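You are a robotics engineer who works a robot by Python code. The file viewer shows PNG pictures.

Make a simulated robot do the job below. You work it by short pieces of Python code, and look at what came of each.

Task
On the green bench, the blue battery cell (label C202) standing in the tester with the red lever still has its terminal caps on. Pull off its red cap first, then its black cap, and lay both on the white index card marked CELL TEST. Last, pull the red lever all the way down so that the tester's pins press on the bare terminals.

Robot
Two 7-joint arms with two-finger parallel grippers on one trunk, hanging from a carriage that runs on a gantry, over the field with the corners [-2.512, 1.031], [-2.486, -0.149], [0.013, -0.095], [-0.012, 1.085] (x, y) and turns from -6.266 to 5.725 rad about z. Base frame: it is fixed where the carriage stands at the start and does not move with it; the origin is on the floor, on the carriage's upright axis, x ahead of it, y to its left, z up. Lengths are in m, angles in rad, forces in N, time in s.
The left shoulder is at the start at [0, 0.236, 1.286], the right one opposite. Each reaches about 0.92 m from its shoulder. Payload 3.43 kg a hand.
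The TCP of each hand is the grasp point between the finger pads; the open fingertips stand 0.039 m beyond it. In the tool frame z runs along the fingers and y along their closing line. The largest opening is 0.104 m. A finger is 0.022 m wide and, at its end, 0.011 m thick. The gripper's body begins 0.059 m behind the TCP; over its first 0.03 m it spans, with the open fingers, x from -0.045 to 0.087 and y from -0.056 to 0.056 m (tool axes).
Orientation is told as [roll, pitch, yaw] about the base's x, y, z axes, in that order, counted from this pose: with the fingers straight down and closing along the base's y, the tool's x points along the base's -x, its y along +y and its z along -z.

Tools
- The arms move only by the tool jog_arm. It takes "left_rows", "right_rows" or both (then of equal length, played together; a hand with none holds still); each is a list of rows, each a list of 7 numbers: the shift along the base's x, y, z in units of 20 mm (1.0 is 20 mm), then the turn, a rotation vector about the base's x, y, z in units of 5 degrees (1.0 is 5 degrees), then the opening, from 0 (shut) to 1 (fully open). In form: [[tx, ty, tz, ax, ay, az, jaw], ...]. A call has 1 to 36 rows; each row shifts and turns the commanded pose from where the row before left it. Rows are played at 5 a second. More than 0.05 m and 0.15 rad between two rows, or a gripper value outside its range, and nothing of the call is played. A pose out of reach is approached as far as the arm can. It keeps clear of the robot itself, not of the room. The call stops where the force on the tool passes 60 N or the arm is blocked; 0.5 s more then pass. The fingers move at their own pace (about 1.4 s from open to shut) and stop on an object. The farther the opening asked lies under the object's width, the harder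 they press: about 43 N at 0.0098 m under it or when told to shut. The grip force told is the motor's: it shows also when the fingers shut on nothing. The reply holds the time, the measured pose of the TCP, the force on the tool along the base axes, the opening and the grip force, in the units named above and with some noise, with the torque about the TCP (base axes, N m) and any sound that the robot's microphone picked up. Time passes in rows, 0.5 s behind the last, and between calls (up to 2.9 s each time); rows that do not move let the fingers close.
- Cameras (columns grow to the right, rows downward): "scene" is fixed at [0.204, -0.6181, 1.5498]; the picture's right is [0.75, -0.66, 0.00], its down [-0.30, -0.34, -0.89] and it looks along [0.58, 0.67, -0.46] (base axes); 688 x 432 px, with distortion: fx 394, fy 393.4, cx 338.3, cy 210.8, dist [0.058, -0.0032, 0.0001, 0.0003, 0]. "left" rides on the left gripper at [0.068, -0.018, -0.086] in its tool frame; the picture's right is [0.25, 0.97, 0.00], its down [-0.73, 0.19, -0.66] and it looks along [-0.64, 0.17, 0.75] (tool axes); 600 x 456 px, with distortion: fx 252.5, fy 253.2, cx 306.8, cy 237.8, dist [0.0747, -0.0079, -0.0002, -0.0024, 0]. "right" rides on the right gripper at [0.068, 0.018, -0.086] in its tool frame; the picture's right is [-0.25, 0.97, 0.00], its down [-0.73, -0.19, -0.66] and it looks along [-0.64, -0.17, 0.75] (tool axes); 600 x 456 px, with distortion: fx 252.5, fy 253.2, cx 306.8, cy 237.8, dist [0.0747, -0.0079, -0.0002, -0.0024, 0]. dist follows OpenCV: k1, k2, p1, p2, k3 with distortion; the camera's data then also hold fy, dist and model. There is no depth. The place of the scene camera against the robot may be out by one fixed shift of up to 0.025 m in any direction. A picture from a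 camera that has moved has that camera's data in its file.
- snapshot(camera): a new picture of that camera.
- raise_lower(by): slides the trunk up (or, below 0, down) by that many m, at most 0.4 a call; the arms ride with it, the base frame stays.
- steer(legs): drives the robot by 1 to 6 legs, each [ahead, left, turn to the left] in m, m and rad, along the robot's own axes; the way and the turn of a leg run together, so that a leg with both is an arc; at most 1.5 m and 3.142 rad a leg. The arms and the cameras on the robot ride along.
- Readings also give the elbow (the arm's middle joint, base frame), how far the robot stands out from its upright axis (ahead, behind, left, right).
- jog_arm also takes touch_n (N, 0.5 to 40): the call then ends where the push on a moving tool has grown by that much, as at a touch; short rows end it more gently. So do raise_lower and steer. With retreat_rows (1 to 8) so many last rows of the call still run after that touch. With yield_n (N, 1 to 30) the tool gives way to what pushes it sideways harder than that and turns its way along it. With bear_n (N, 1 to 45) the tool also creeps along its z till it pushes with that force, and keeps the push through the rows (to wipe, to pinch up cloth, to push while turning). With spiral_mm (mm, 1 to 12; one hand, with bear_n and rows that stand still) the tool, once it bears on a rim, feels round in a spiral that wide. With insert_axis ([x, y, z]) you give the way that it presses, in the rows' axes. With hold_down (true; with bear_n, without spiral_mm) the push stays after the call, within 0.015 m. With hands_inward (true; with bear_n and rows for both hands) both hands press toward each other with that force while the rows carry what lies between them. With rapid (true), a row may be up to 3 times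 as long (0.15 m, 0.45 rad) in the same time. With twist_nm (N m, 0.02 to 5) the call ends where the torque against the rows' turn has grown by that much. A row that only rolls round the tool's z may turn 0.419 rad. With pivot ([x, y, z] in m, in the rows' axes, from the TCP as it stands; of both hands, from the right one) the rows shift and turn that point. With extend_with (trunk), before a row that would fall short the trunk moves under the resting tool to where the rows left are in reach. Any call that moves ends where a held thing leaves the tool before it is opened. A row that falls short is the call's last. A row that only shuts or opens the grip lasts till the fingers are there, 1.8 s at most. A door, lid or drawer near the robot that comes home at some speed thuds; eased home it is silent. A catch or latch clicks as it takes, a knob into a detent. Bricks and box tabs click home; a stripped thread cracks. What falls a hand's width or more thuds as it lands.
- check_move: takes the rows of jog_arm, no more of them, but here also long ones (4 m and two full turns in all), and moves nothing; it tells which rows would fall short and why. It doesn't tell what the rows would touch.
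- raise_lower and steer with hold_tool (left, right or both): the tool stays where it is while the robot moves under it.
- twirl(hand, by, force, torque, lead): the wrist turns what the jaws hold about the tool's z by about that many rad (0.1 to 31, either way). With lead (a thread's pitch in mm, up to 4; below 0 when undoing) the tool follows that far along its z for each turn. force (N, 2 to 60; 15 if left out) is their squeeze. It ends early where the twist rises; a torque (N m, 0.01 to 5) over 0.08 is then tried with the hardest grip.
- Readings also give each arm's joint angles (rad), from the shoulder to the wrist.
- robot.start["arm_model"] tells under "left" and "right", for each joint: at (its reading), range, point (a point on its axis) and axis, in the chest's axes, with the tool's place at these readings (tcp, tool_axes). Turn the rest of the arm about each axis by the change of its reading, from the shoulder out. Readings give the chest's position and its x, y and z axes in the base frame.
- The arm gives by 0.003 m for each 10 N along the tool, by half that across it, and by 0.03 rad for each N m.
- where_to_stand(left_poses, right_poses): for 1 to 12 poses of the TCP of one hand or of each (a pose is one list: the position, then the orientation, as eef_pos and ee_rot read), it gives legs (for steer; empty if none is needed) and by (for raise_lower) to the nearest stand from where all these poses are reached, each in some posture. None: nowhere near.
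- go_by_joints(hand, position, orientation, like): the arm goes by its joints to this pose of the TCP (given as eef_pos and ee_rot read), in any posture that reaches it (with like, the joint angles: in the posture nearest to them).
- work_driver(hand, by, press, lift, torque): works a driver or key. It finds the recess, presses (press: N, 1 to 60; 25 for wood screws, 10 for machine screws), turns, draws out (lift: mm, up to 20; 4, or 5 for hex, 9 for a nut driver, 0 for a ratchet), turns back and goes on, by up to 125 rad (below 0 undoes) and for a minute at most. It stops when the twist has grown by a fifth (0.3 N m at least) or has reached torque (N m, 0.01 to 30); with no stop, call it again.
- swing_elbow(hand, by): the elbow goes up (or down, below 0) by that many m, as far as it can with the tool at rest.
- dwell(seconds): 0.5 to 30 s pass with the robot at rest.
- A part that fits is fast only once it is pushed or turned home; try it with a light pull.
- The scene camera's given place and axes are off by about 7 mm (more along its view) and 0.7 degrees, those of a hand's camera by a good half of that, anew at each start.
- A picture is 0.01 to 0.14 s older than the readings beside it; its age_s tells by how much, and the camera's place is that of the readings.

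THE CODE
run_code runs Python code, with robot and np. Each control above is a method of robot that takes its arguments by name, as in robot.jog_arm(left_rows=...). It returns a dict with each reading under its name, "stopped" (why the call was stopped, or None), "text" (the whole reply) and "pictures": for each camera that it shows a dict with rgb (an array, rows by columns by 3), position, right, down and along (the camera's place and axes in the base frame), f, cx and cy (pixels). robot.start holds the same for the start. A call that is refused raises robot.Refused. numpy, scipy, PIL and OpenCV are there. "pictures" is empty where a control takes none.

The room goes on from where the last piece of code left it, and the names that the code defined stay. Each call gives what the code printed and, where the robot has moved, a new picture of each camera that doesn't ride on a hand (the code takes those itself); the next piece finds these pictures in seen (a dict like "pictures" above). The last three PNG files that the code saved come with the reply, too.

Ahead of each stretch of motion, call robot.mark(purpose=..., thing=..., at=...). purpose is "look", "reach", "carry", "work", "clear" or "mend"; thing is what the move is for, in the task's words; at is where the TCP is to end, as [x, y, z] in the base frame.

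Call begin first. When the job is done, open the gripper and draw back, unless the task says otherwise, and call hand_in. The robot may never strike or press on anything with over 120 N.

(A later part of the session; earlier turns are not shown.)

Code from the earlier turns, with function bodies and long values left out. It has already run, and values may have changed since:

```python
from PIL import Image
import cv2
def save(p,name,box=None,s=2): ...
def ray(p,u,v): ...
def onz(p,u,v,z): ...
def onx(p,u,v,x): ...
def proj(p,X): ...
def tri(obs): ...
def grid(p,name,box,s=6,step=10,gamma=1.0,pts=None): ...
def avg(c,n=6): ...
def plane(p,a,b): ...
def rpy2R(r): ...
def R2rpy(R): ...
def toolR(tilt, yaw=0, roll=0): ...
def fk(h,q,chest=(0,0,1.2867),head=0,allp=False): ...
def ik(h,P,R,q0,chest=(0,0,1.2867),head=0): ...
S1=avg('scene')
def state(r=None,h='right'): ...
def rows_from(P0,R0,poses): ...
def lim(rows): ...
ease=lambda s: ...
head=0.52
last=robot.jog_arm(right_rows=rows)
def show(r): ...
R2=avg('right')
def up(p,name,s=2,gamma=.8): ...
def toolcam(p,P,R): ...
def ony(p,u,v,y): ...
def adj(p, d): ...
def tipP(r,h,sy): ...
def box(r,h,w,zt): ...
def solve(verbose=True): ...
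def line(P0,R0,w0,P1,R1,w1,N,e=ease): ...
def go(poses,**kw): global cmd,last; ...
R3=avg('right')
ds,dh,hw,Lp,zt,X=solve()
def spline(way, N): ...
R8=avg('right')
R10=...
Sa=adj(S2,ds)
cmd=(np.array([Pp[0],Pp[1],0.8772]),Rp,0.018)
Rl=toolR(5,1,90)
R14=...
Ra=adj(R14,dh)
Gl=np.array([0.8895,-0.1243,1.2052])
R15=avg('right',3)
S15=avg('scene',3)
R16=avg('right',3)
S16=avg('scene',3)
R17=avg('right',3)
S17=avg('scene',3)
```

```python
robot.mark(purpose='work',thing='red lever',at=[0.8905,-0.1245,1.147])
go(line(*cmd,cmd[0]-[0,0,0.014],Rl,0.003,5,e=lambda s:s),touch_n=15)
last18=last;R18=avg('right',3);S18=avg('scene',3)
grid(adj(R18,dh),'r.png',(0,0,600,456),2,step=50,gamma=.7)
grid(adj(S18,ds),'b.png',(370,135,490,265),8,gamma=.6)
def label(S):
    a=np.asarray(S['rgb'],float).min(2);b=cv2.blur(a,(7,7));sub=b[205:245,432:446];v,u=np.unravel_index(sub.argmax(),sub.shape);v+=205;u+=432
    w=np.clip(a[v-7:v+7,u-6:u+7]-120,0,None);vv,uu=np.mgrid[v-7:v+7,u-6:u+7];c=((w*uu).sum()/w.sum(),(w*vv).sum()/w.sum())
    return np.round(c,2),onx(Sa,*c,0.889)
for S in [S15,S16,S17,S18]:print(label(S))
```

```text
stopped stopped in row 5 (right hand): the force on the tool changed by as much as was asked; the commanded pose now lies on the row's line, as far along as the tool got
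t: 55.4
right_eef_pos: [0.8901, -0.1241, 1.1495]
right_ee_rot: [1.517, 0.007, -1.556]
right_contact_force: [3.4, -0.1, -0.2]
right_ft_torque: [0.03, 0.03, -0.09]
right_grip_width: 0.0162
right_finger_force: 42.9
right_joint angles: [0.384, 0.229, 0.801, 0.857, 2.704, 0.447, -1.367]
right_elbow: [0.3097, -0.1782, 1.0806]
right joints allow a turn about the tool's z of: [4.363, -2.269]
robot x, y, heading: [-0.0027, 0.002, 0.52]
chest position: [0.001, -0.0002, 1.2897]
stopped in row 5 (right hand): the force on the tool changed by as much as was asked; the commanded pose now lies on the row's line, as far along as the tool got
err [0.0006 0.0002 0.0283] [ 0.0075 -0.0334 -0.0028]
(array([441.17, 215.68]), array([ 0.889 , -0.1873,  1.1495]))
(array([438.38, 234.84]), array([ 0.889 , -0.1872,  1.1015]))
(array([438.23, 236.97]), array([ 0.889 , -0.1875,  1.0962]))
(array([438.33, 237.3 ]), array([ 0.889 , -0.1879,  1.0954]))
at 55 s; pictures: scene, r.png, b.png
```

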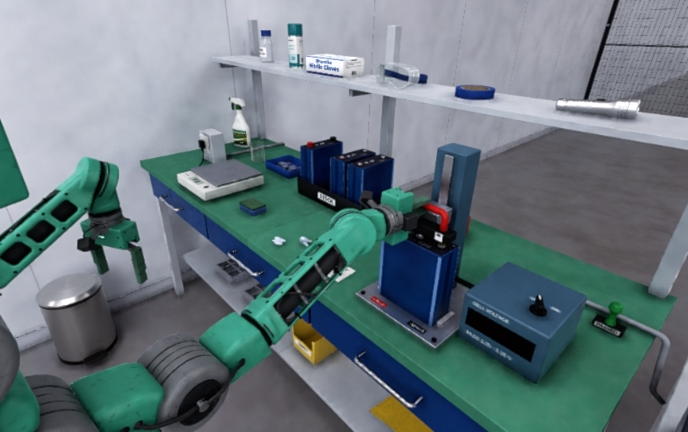

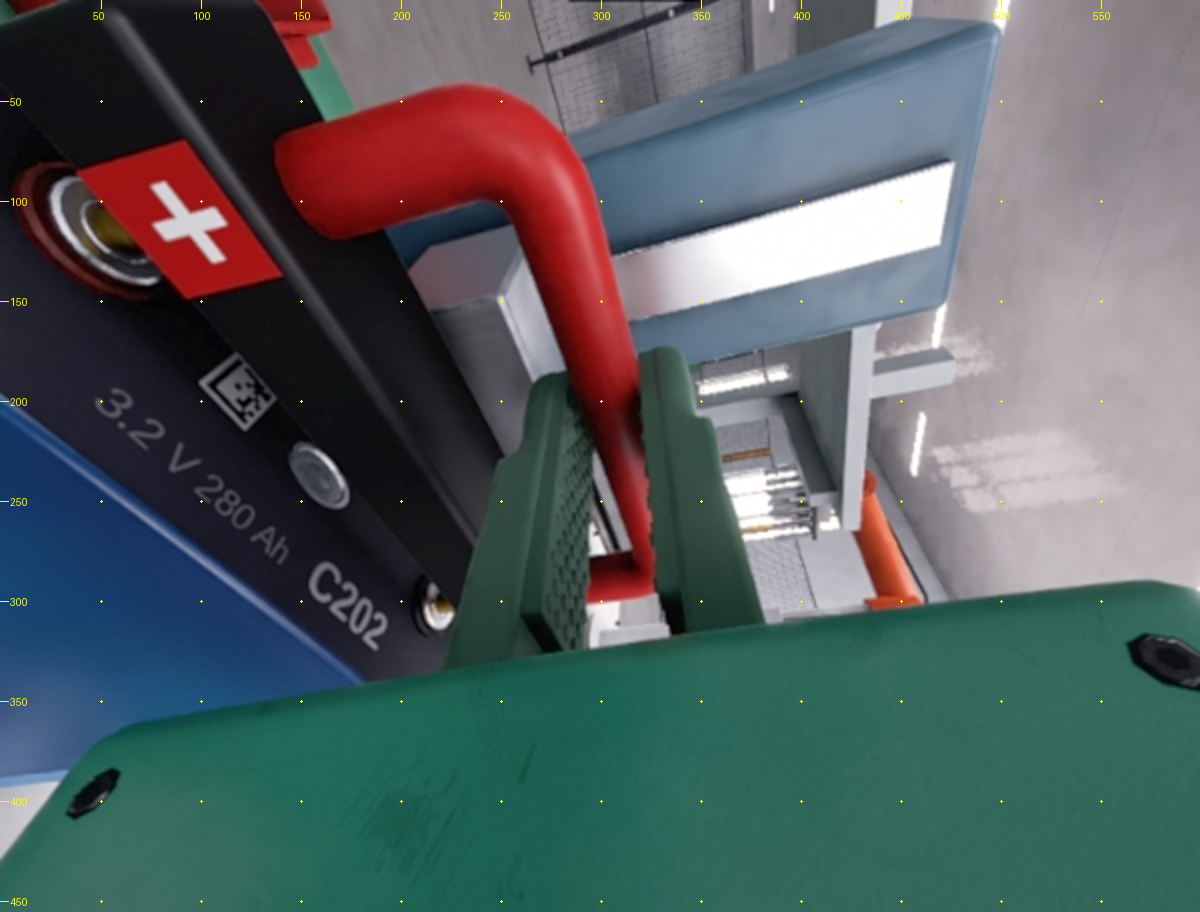

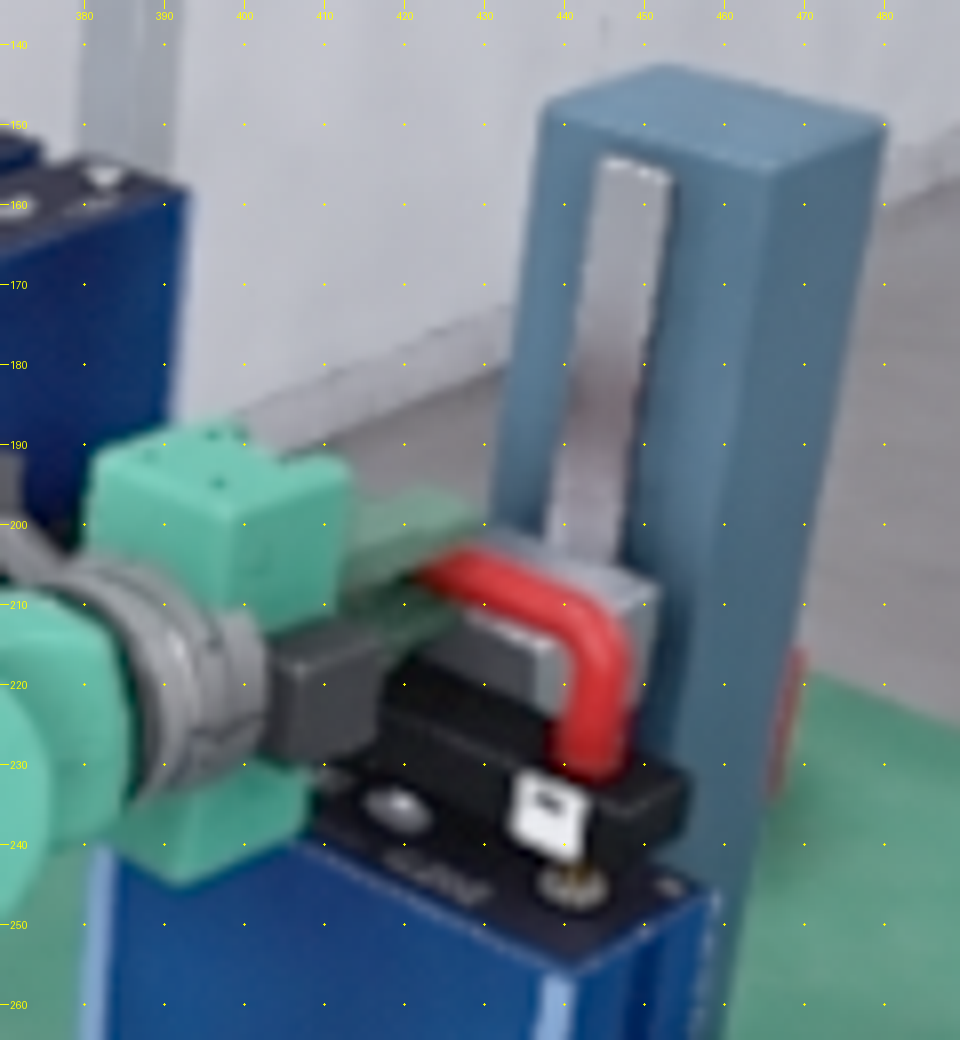

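```python
cmd=(np.array([0.8895,-0.1243,1.1495]),Rl,0.003)
Pe=cmd[0]+np.array([-0.15,-0.003,0.01])
robot.mark(purpose='clear',thing='red lever',at=Pe.tolist())
go([(cmd[0],Rl,0.033)])
if last['stopped'] is None and abs(state()[0][2]-1.1495)<0.005:
    ps=line(*cmd,Pe,Rl,0.033,10)
    ps=[(P,R,0.033+(0.104-0.033)*float(np.clip((0.8895-P[0]-0.05)/0.09,0,1))) for P,R,w in ps]
    go(ps)
R19=avg('right',3);S19=avg('scene',4)
print(label(S18),label(S19))
grid(R19,'r.png',(0,0,600,456),2,step=50,gamma=.7)
grid(S19,'b.png',(290,130,520,360),4.5,step=20,gamma=.7)
d=np.abs(np.asarray(S19['rgb'])-np.asarray(S1['rgb'])).max(2)
Image.fromarray(np.clip(d*3,0,255).astype(np.uint8)).resize((1376,864)).save('d.png')
```

```text
stopped None
t: 56.9
right_eef_pos: [0.89, -0.1249, 1.1481]
right_ee_rot: [1.517, 0.007, -1.556]
right_contact_force: [-0.3, 0.4, 0.5]
right_mean force: [1.07, -0.11, -0.17]
right_ft_torque: [0.03, 0.01, -0.01]
right_grip_width: 0.0324
right_finger_force: 0.0
right_joint angles: [0.382, 0.223, 0.798, 0.86, 2.698, 0.443, -1.36]
right_elbow: [0.3095, -0.1751, 1.0778]
right joints allow a turn about the tool's z of: [4.363, -2.269]
robot x, y, heading: [-0.0028, 0.002, 0.52]
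chest position: [0.0001, -0.0008, 1.2893]
err [ 0.0005 -0.0006 -0.0014] [ 0.0075 -0.0334 -0.0028]
stopped None
t: 59.3
right_eef_pos: [0.7389, -0.1264, 1.1562]
right_ee_rot: [1.515, 0.009, -1.556]
right_contact_force: [-0.4, 0.3, -0.1]
right_ft_torque: [0.01, 0.01, -0.02]
right_grip_width: 0.1039
right_finger_force: 0.1
right_joint angles: [0.34, -0.403, 1.031, 1.41, 2.663, 0.634, -1.443]
right_elbow: [0.1774, -0.1943, 1.0315]
right joints allow a turn about the tool's z of: [4.538, -1.745]
robot x, y, heading: [-0.0028, 0.002, 0.52]
chest position: [0.0001, -0.0008, 1.2893]
err [-0.0006  0.0009 -0.0033] [ 0.0095 -0.0313 -0.0028]
(array([438.33, 237.3 ]), array([ 0.889 , -0.1879,  1.0954])) (array([438.29, 237.24]), array([ 0.889 , -0.1878,  1.0956]))
at 59 s; pictures: scene, r.png, b.png, d.png
```

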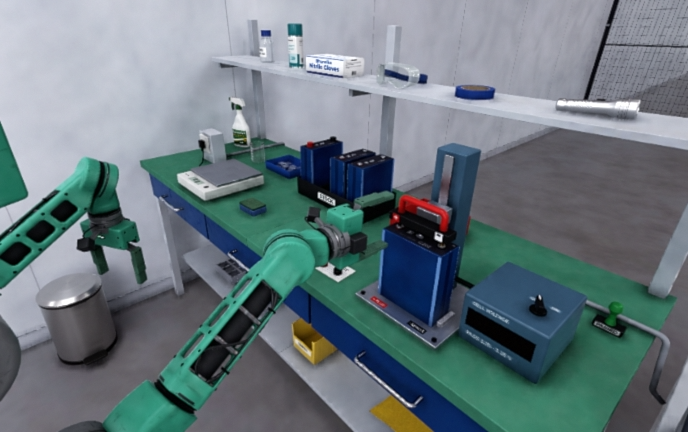

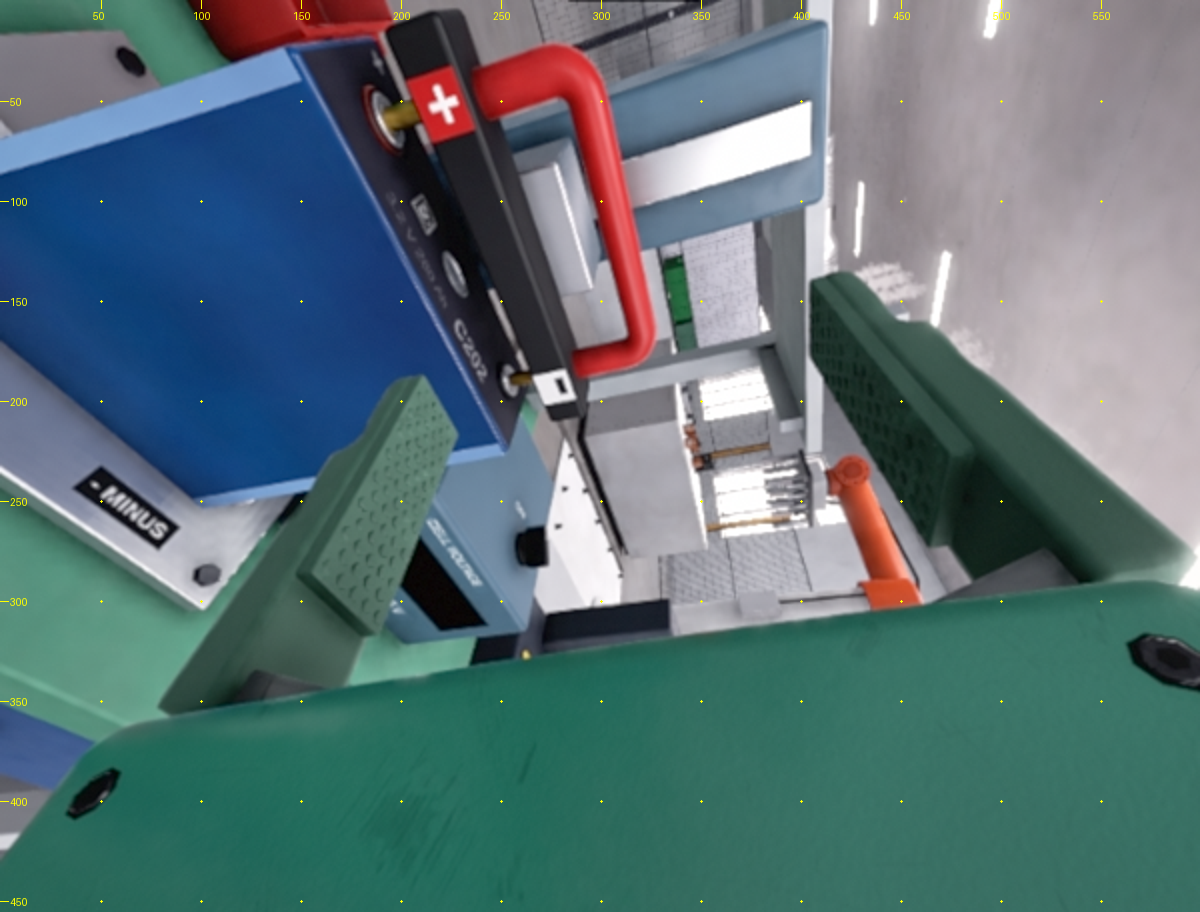

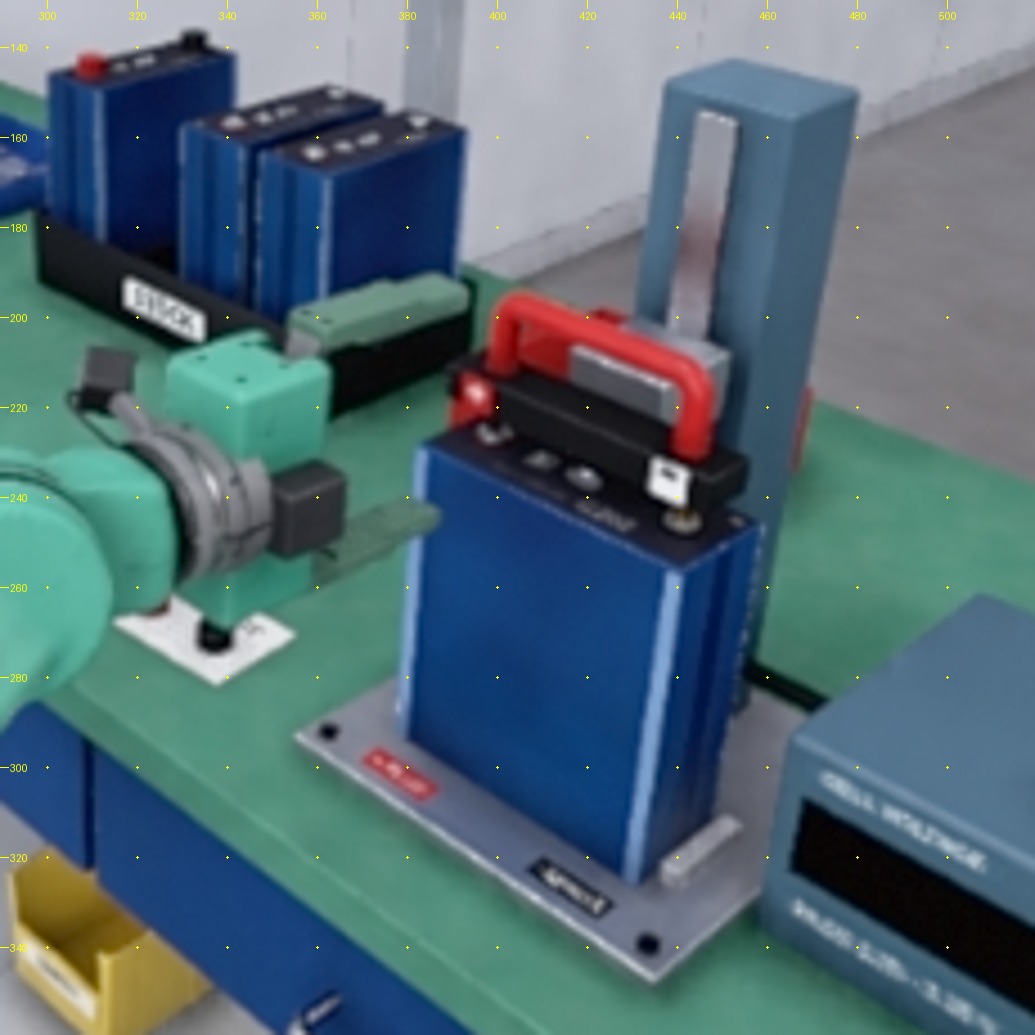

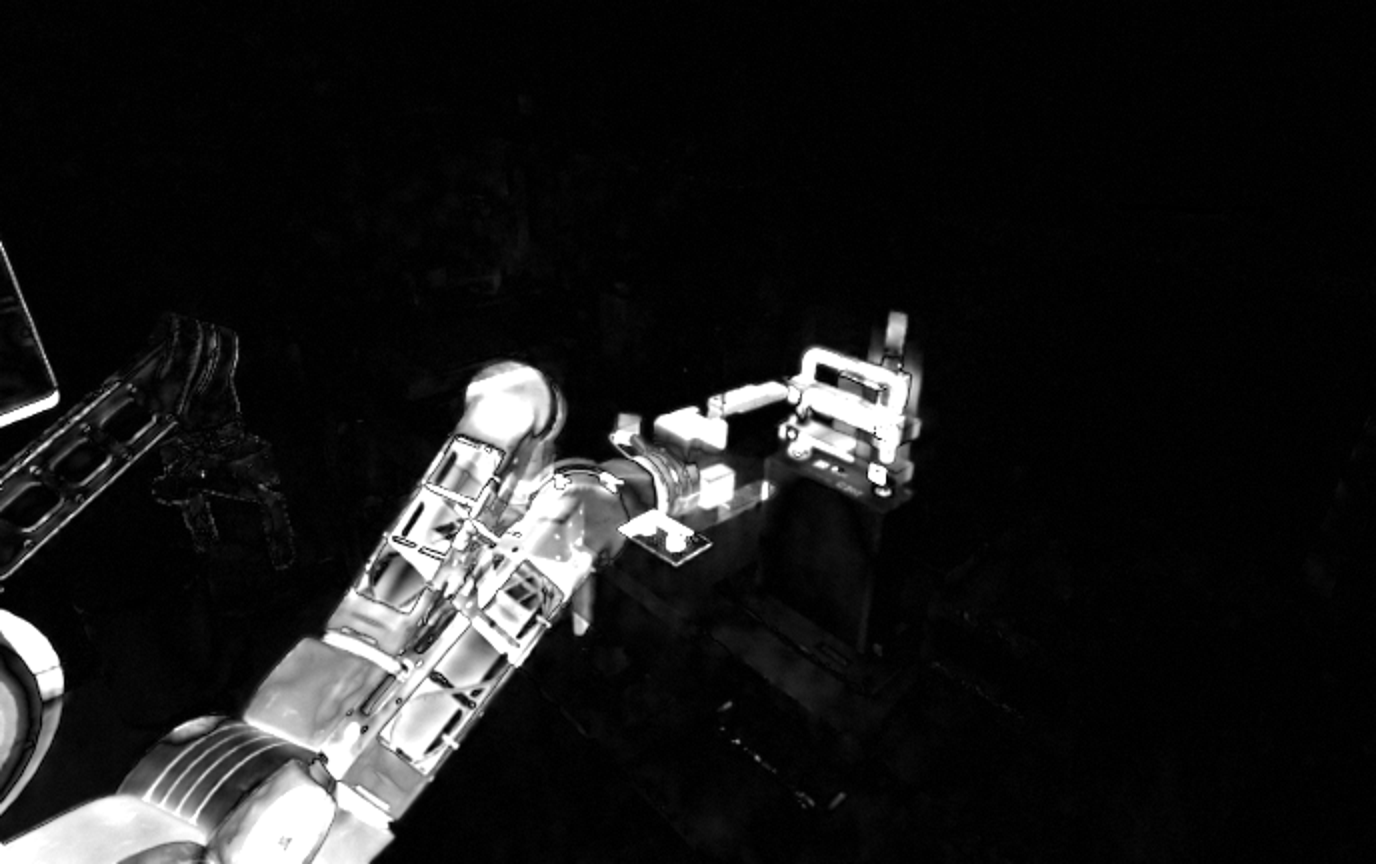

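Request:
hand_in()

```text
Handed in.
```

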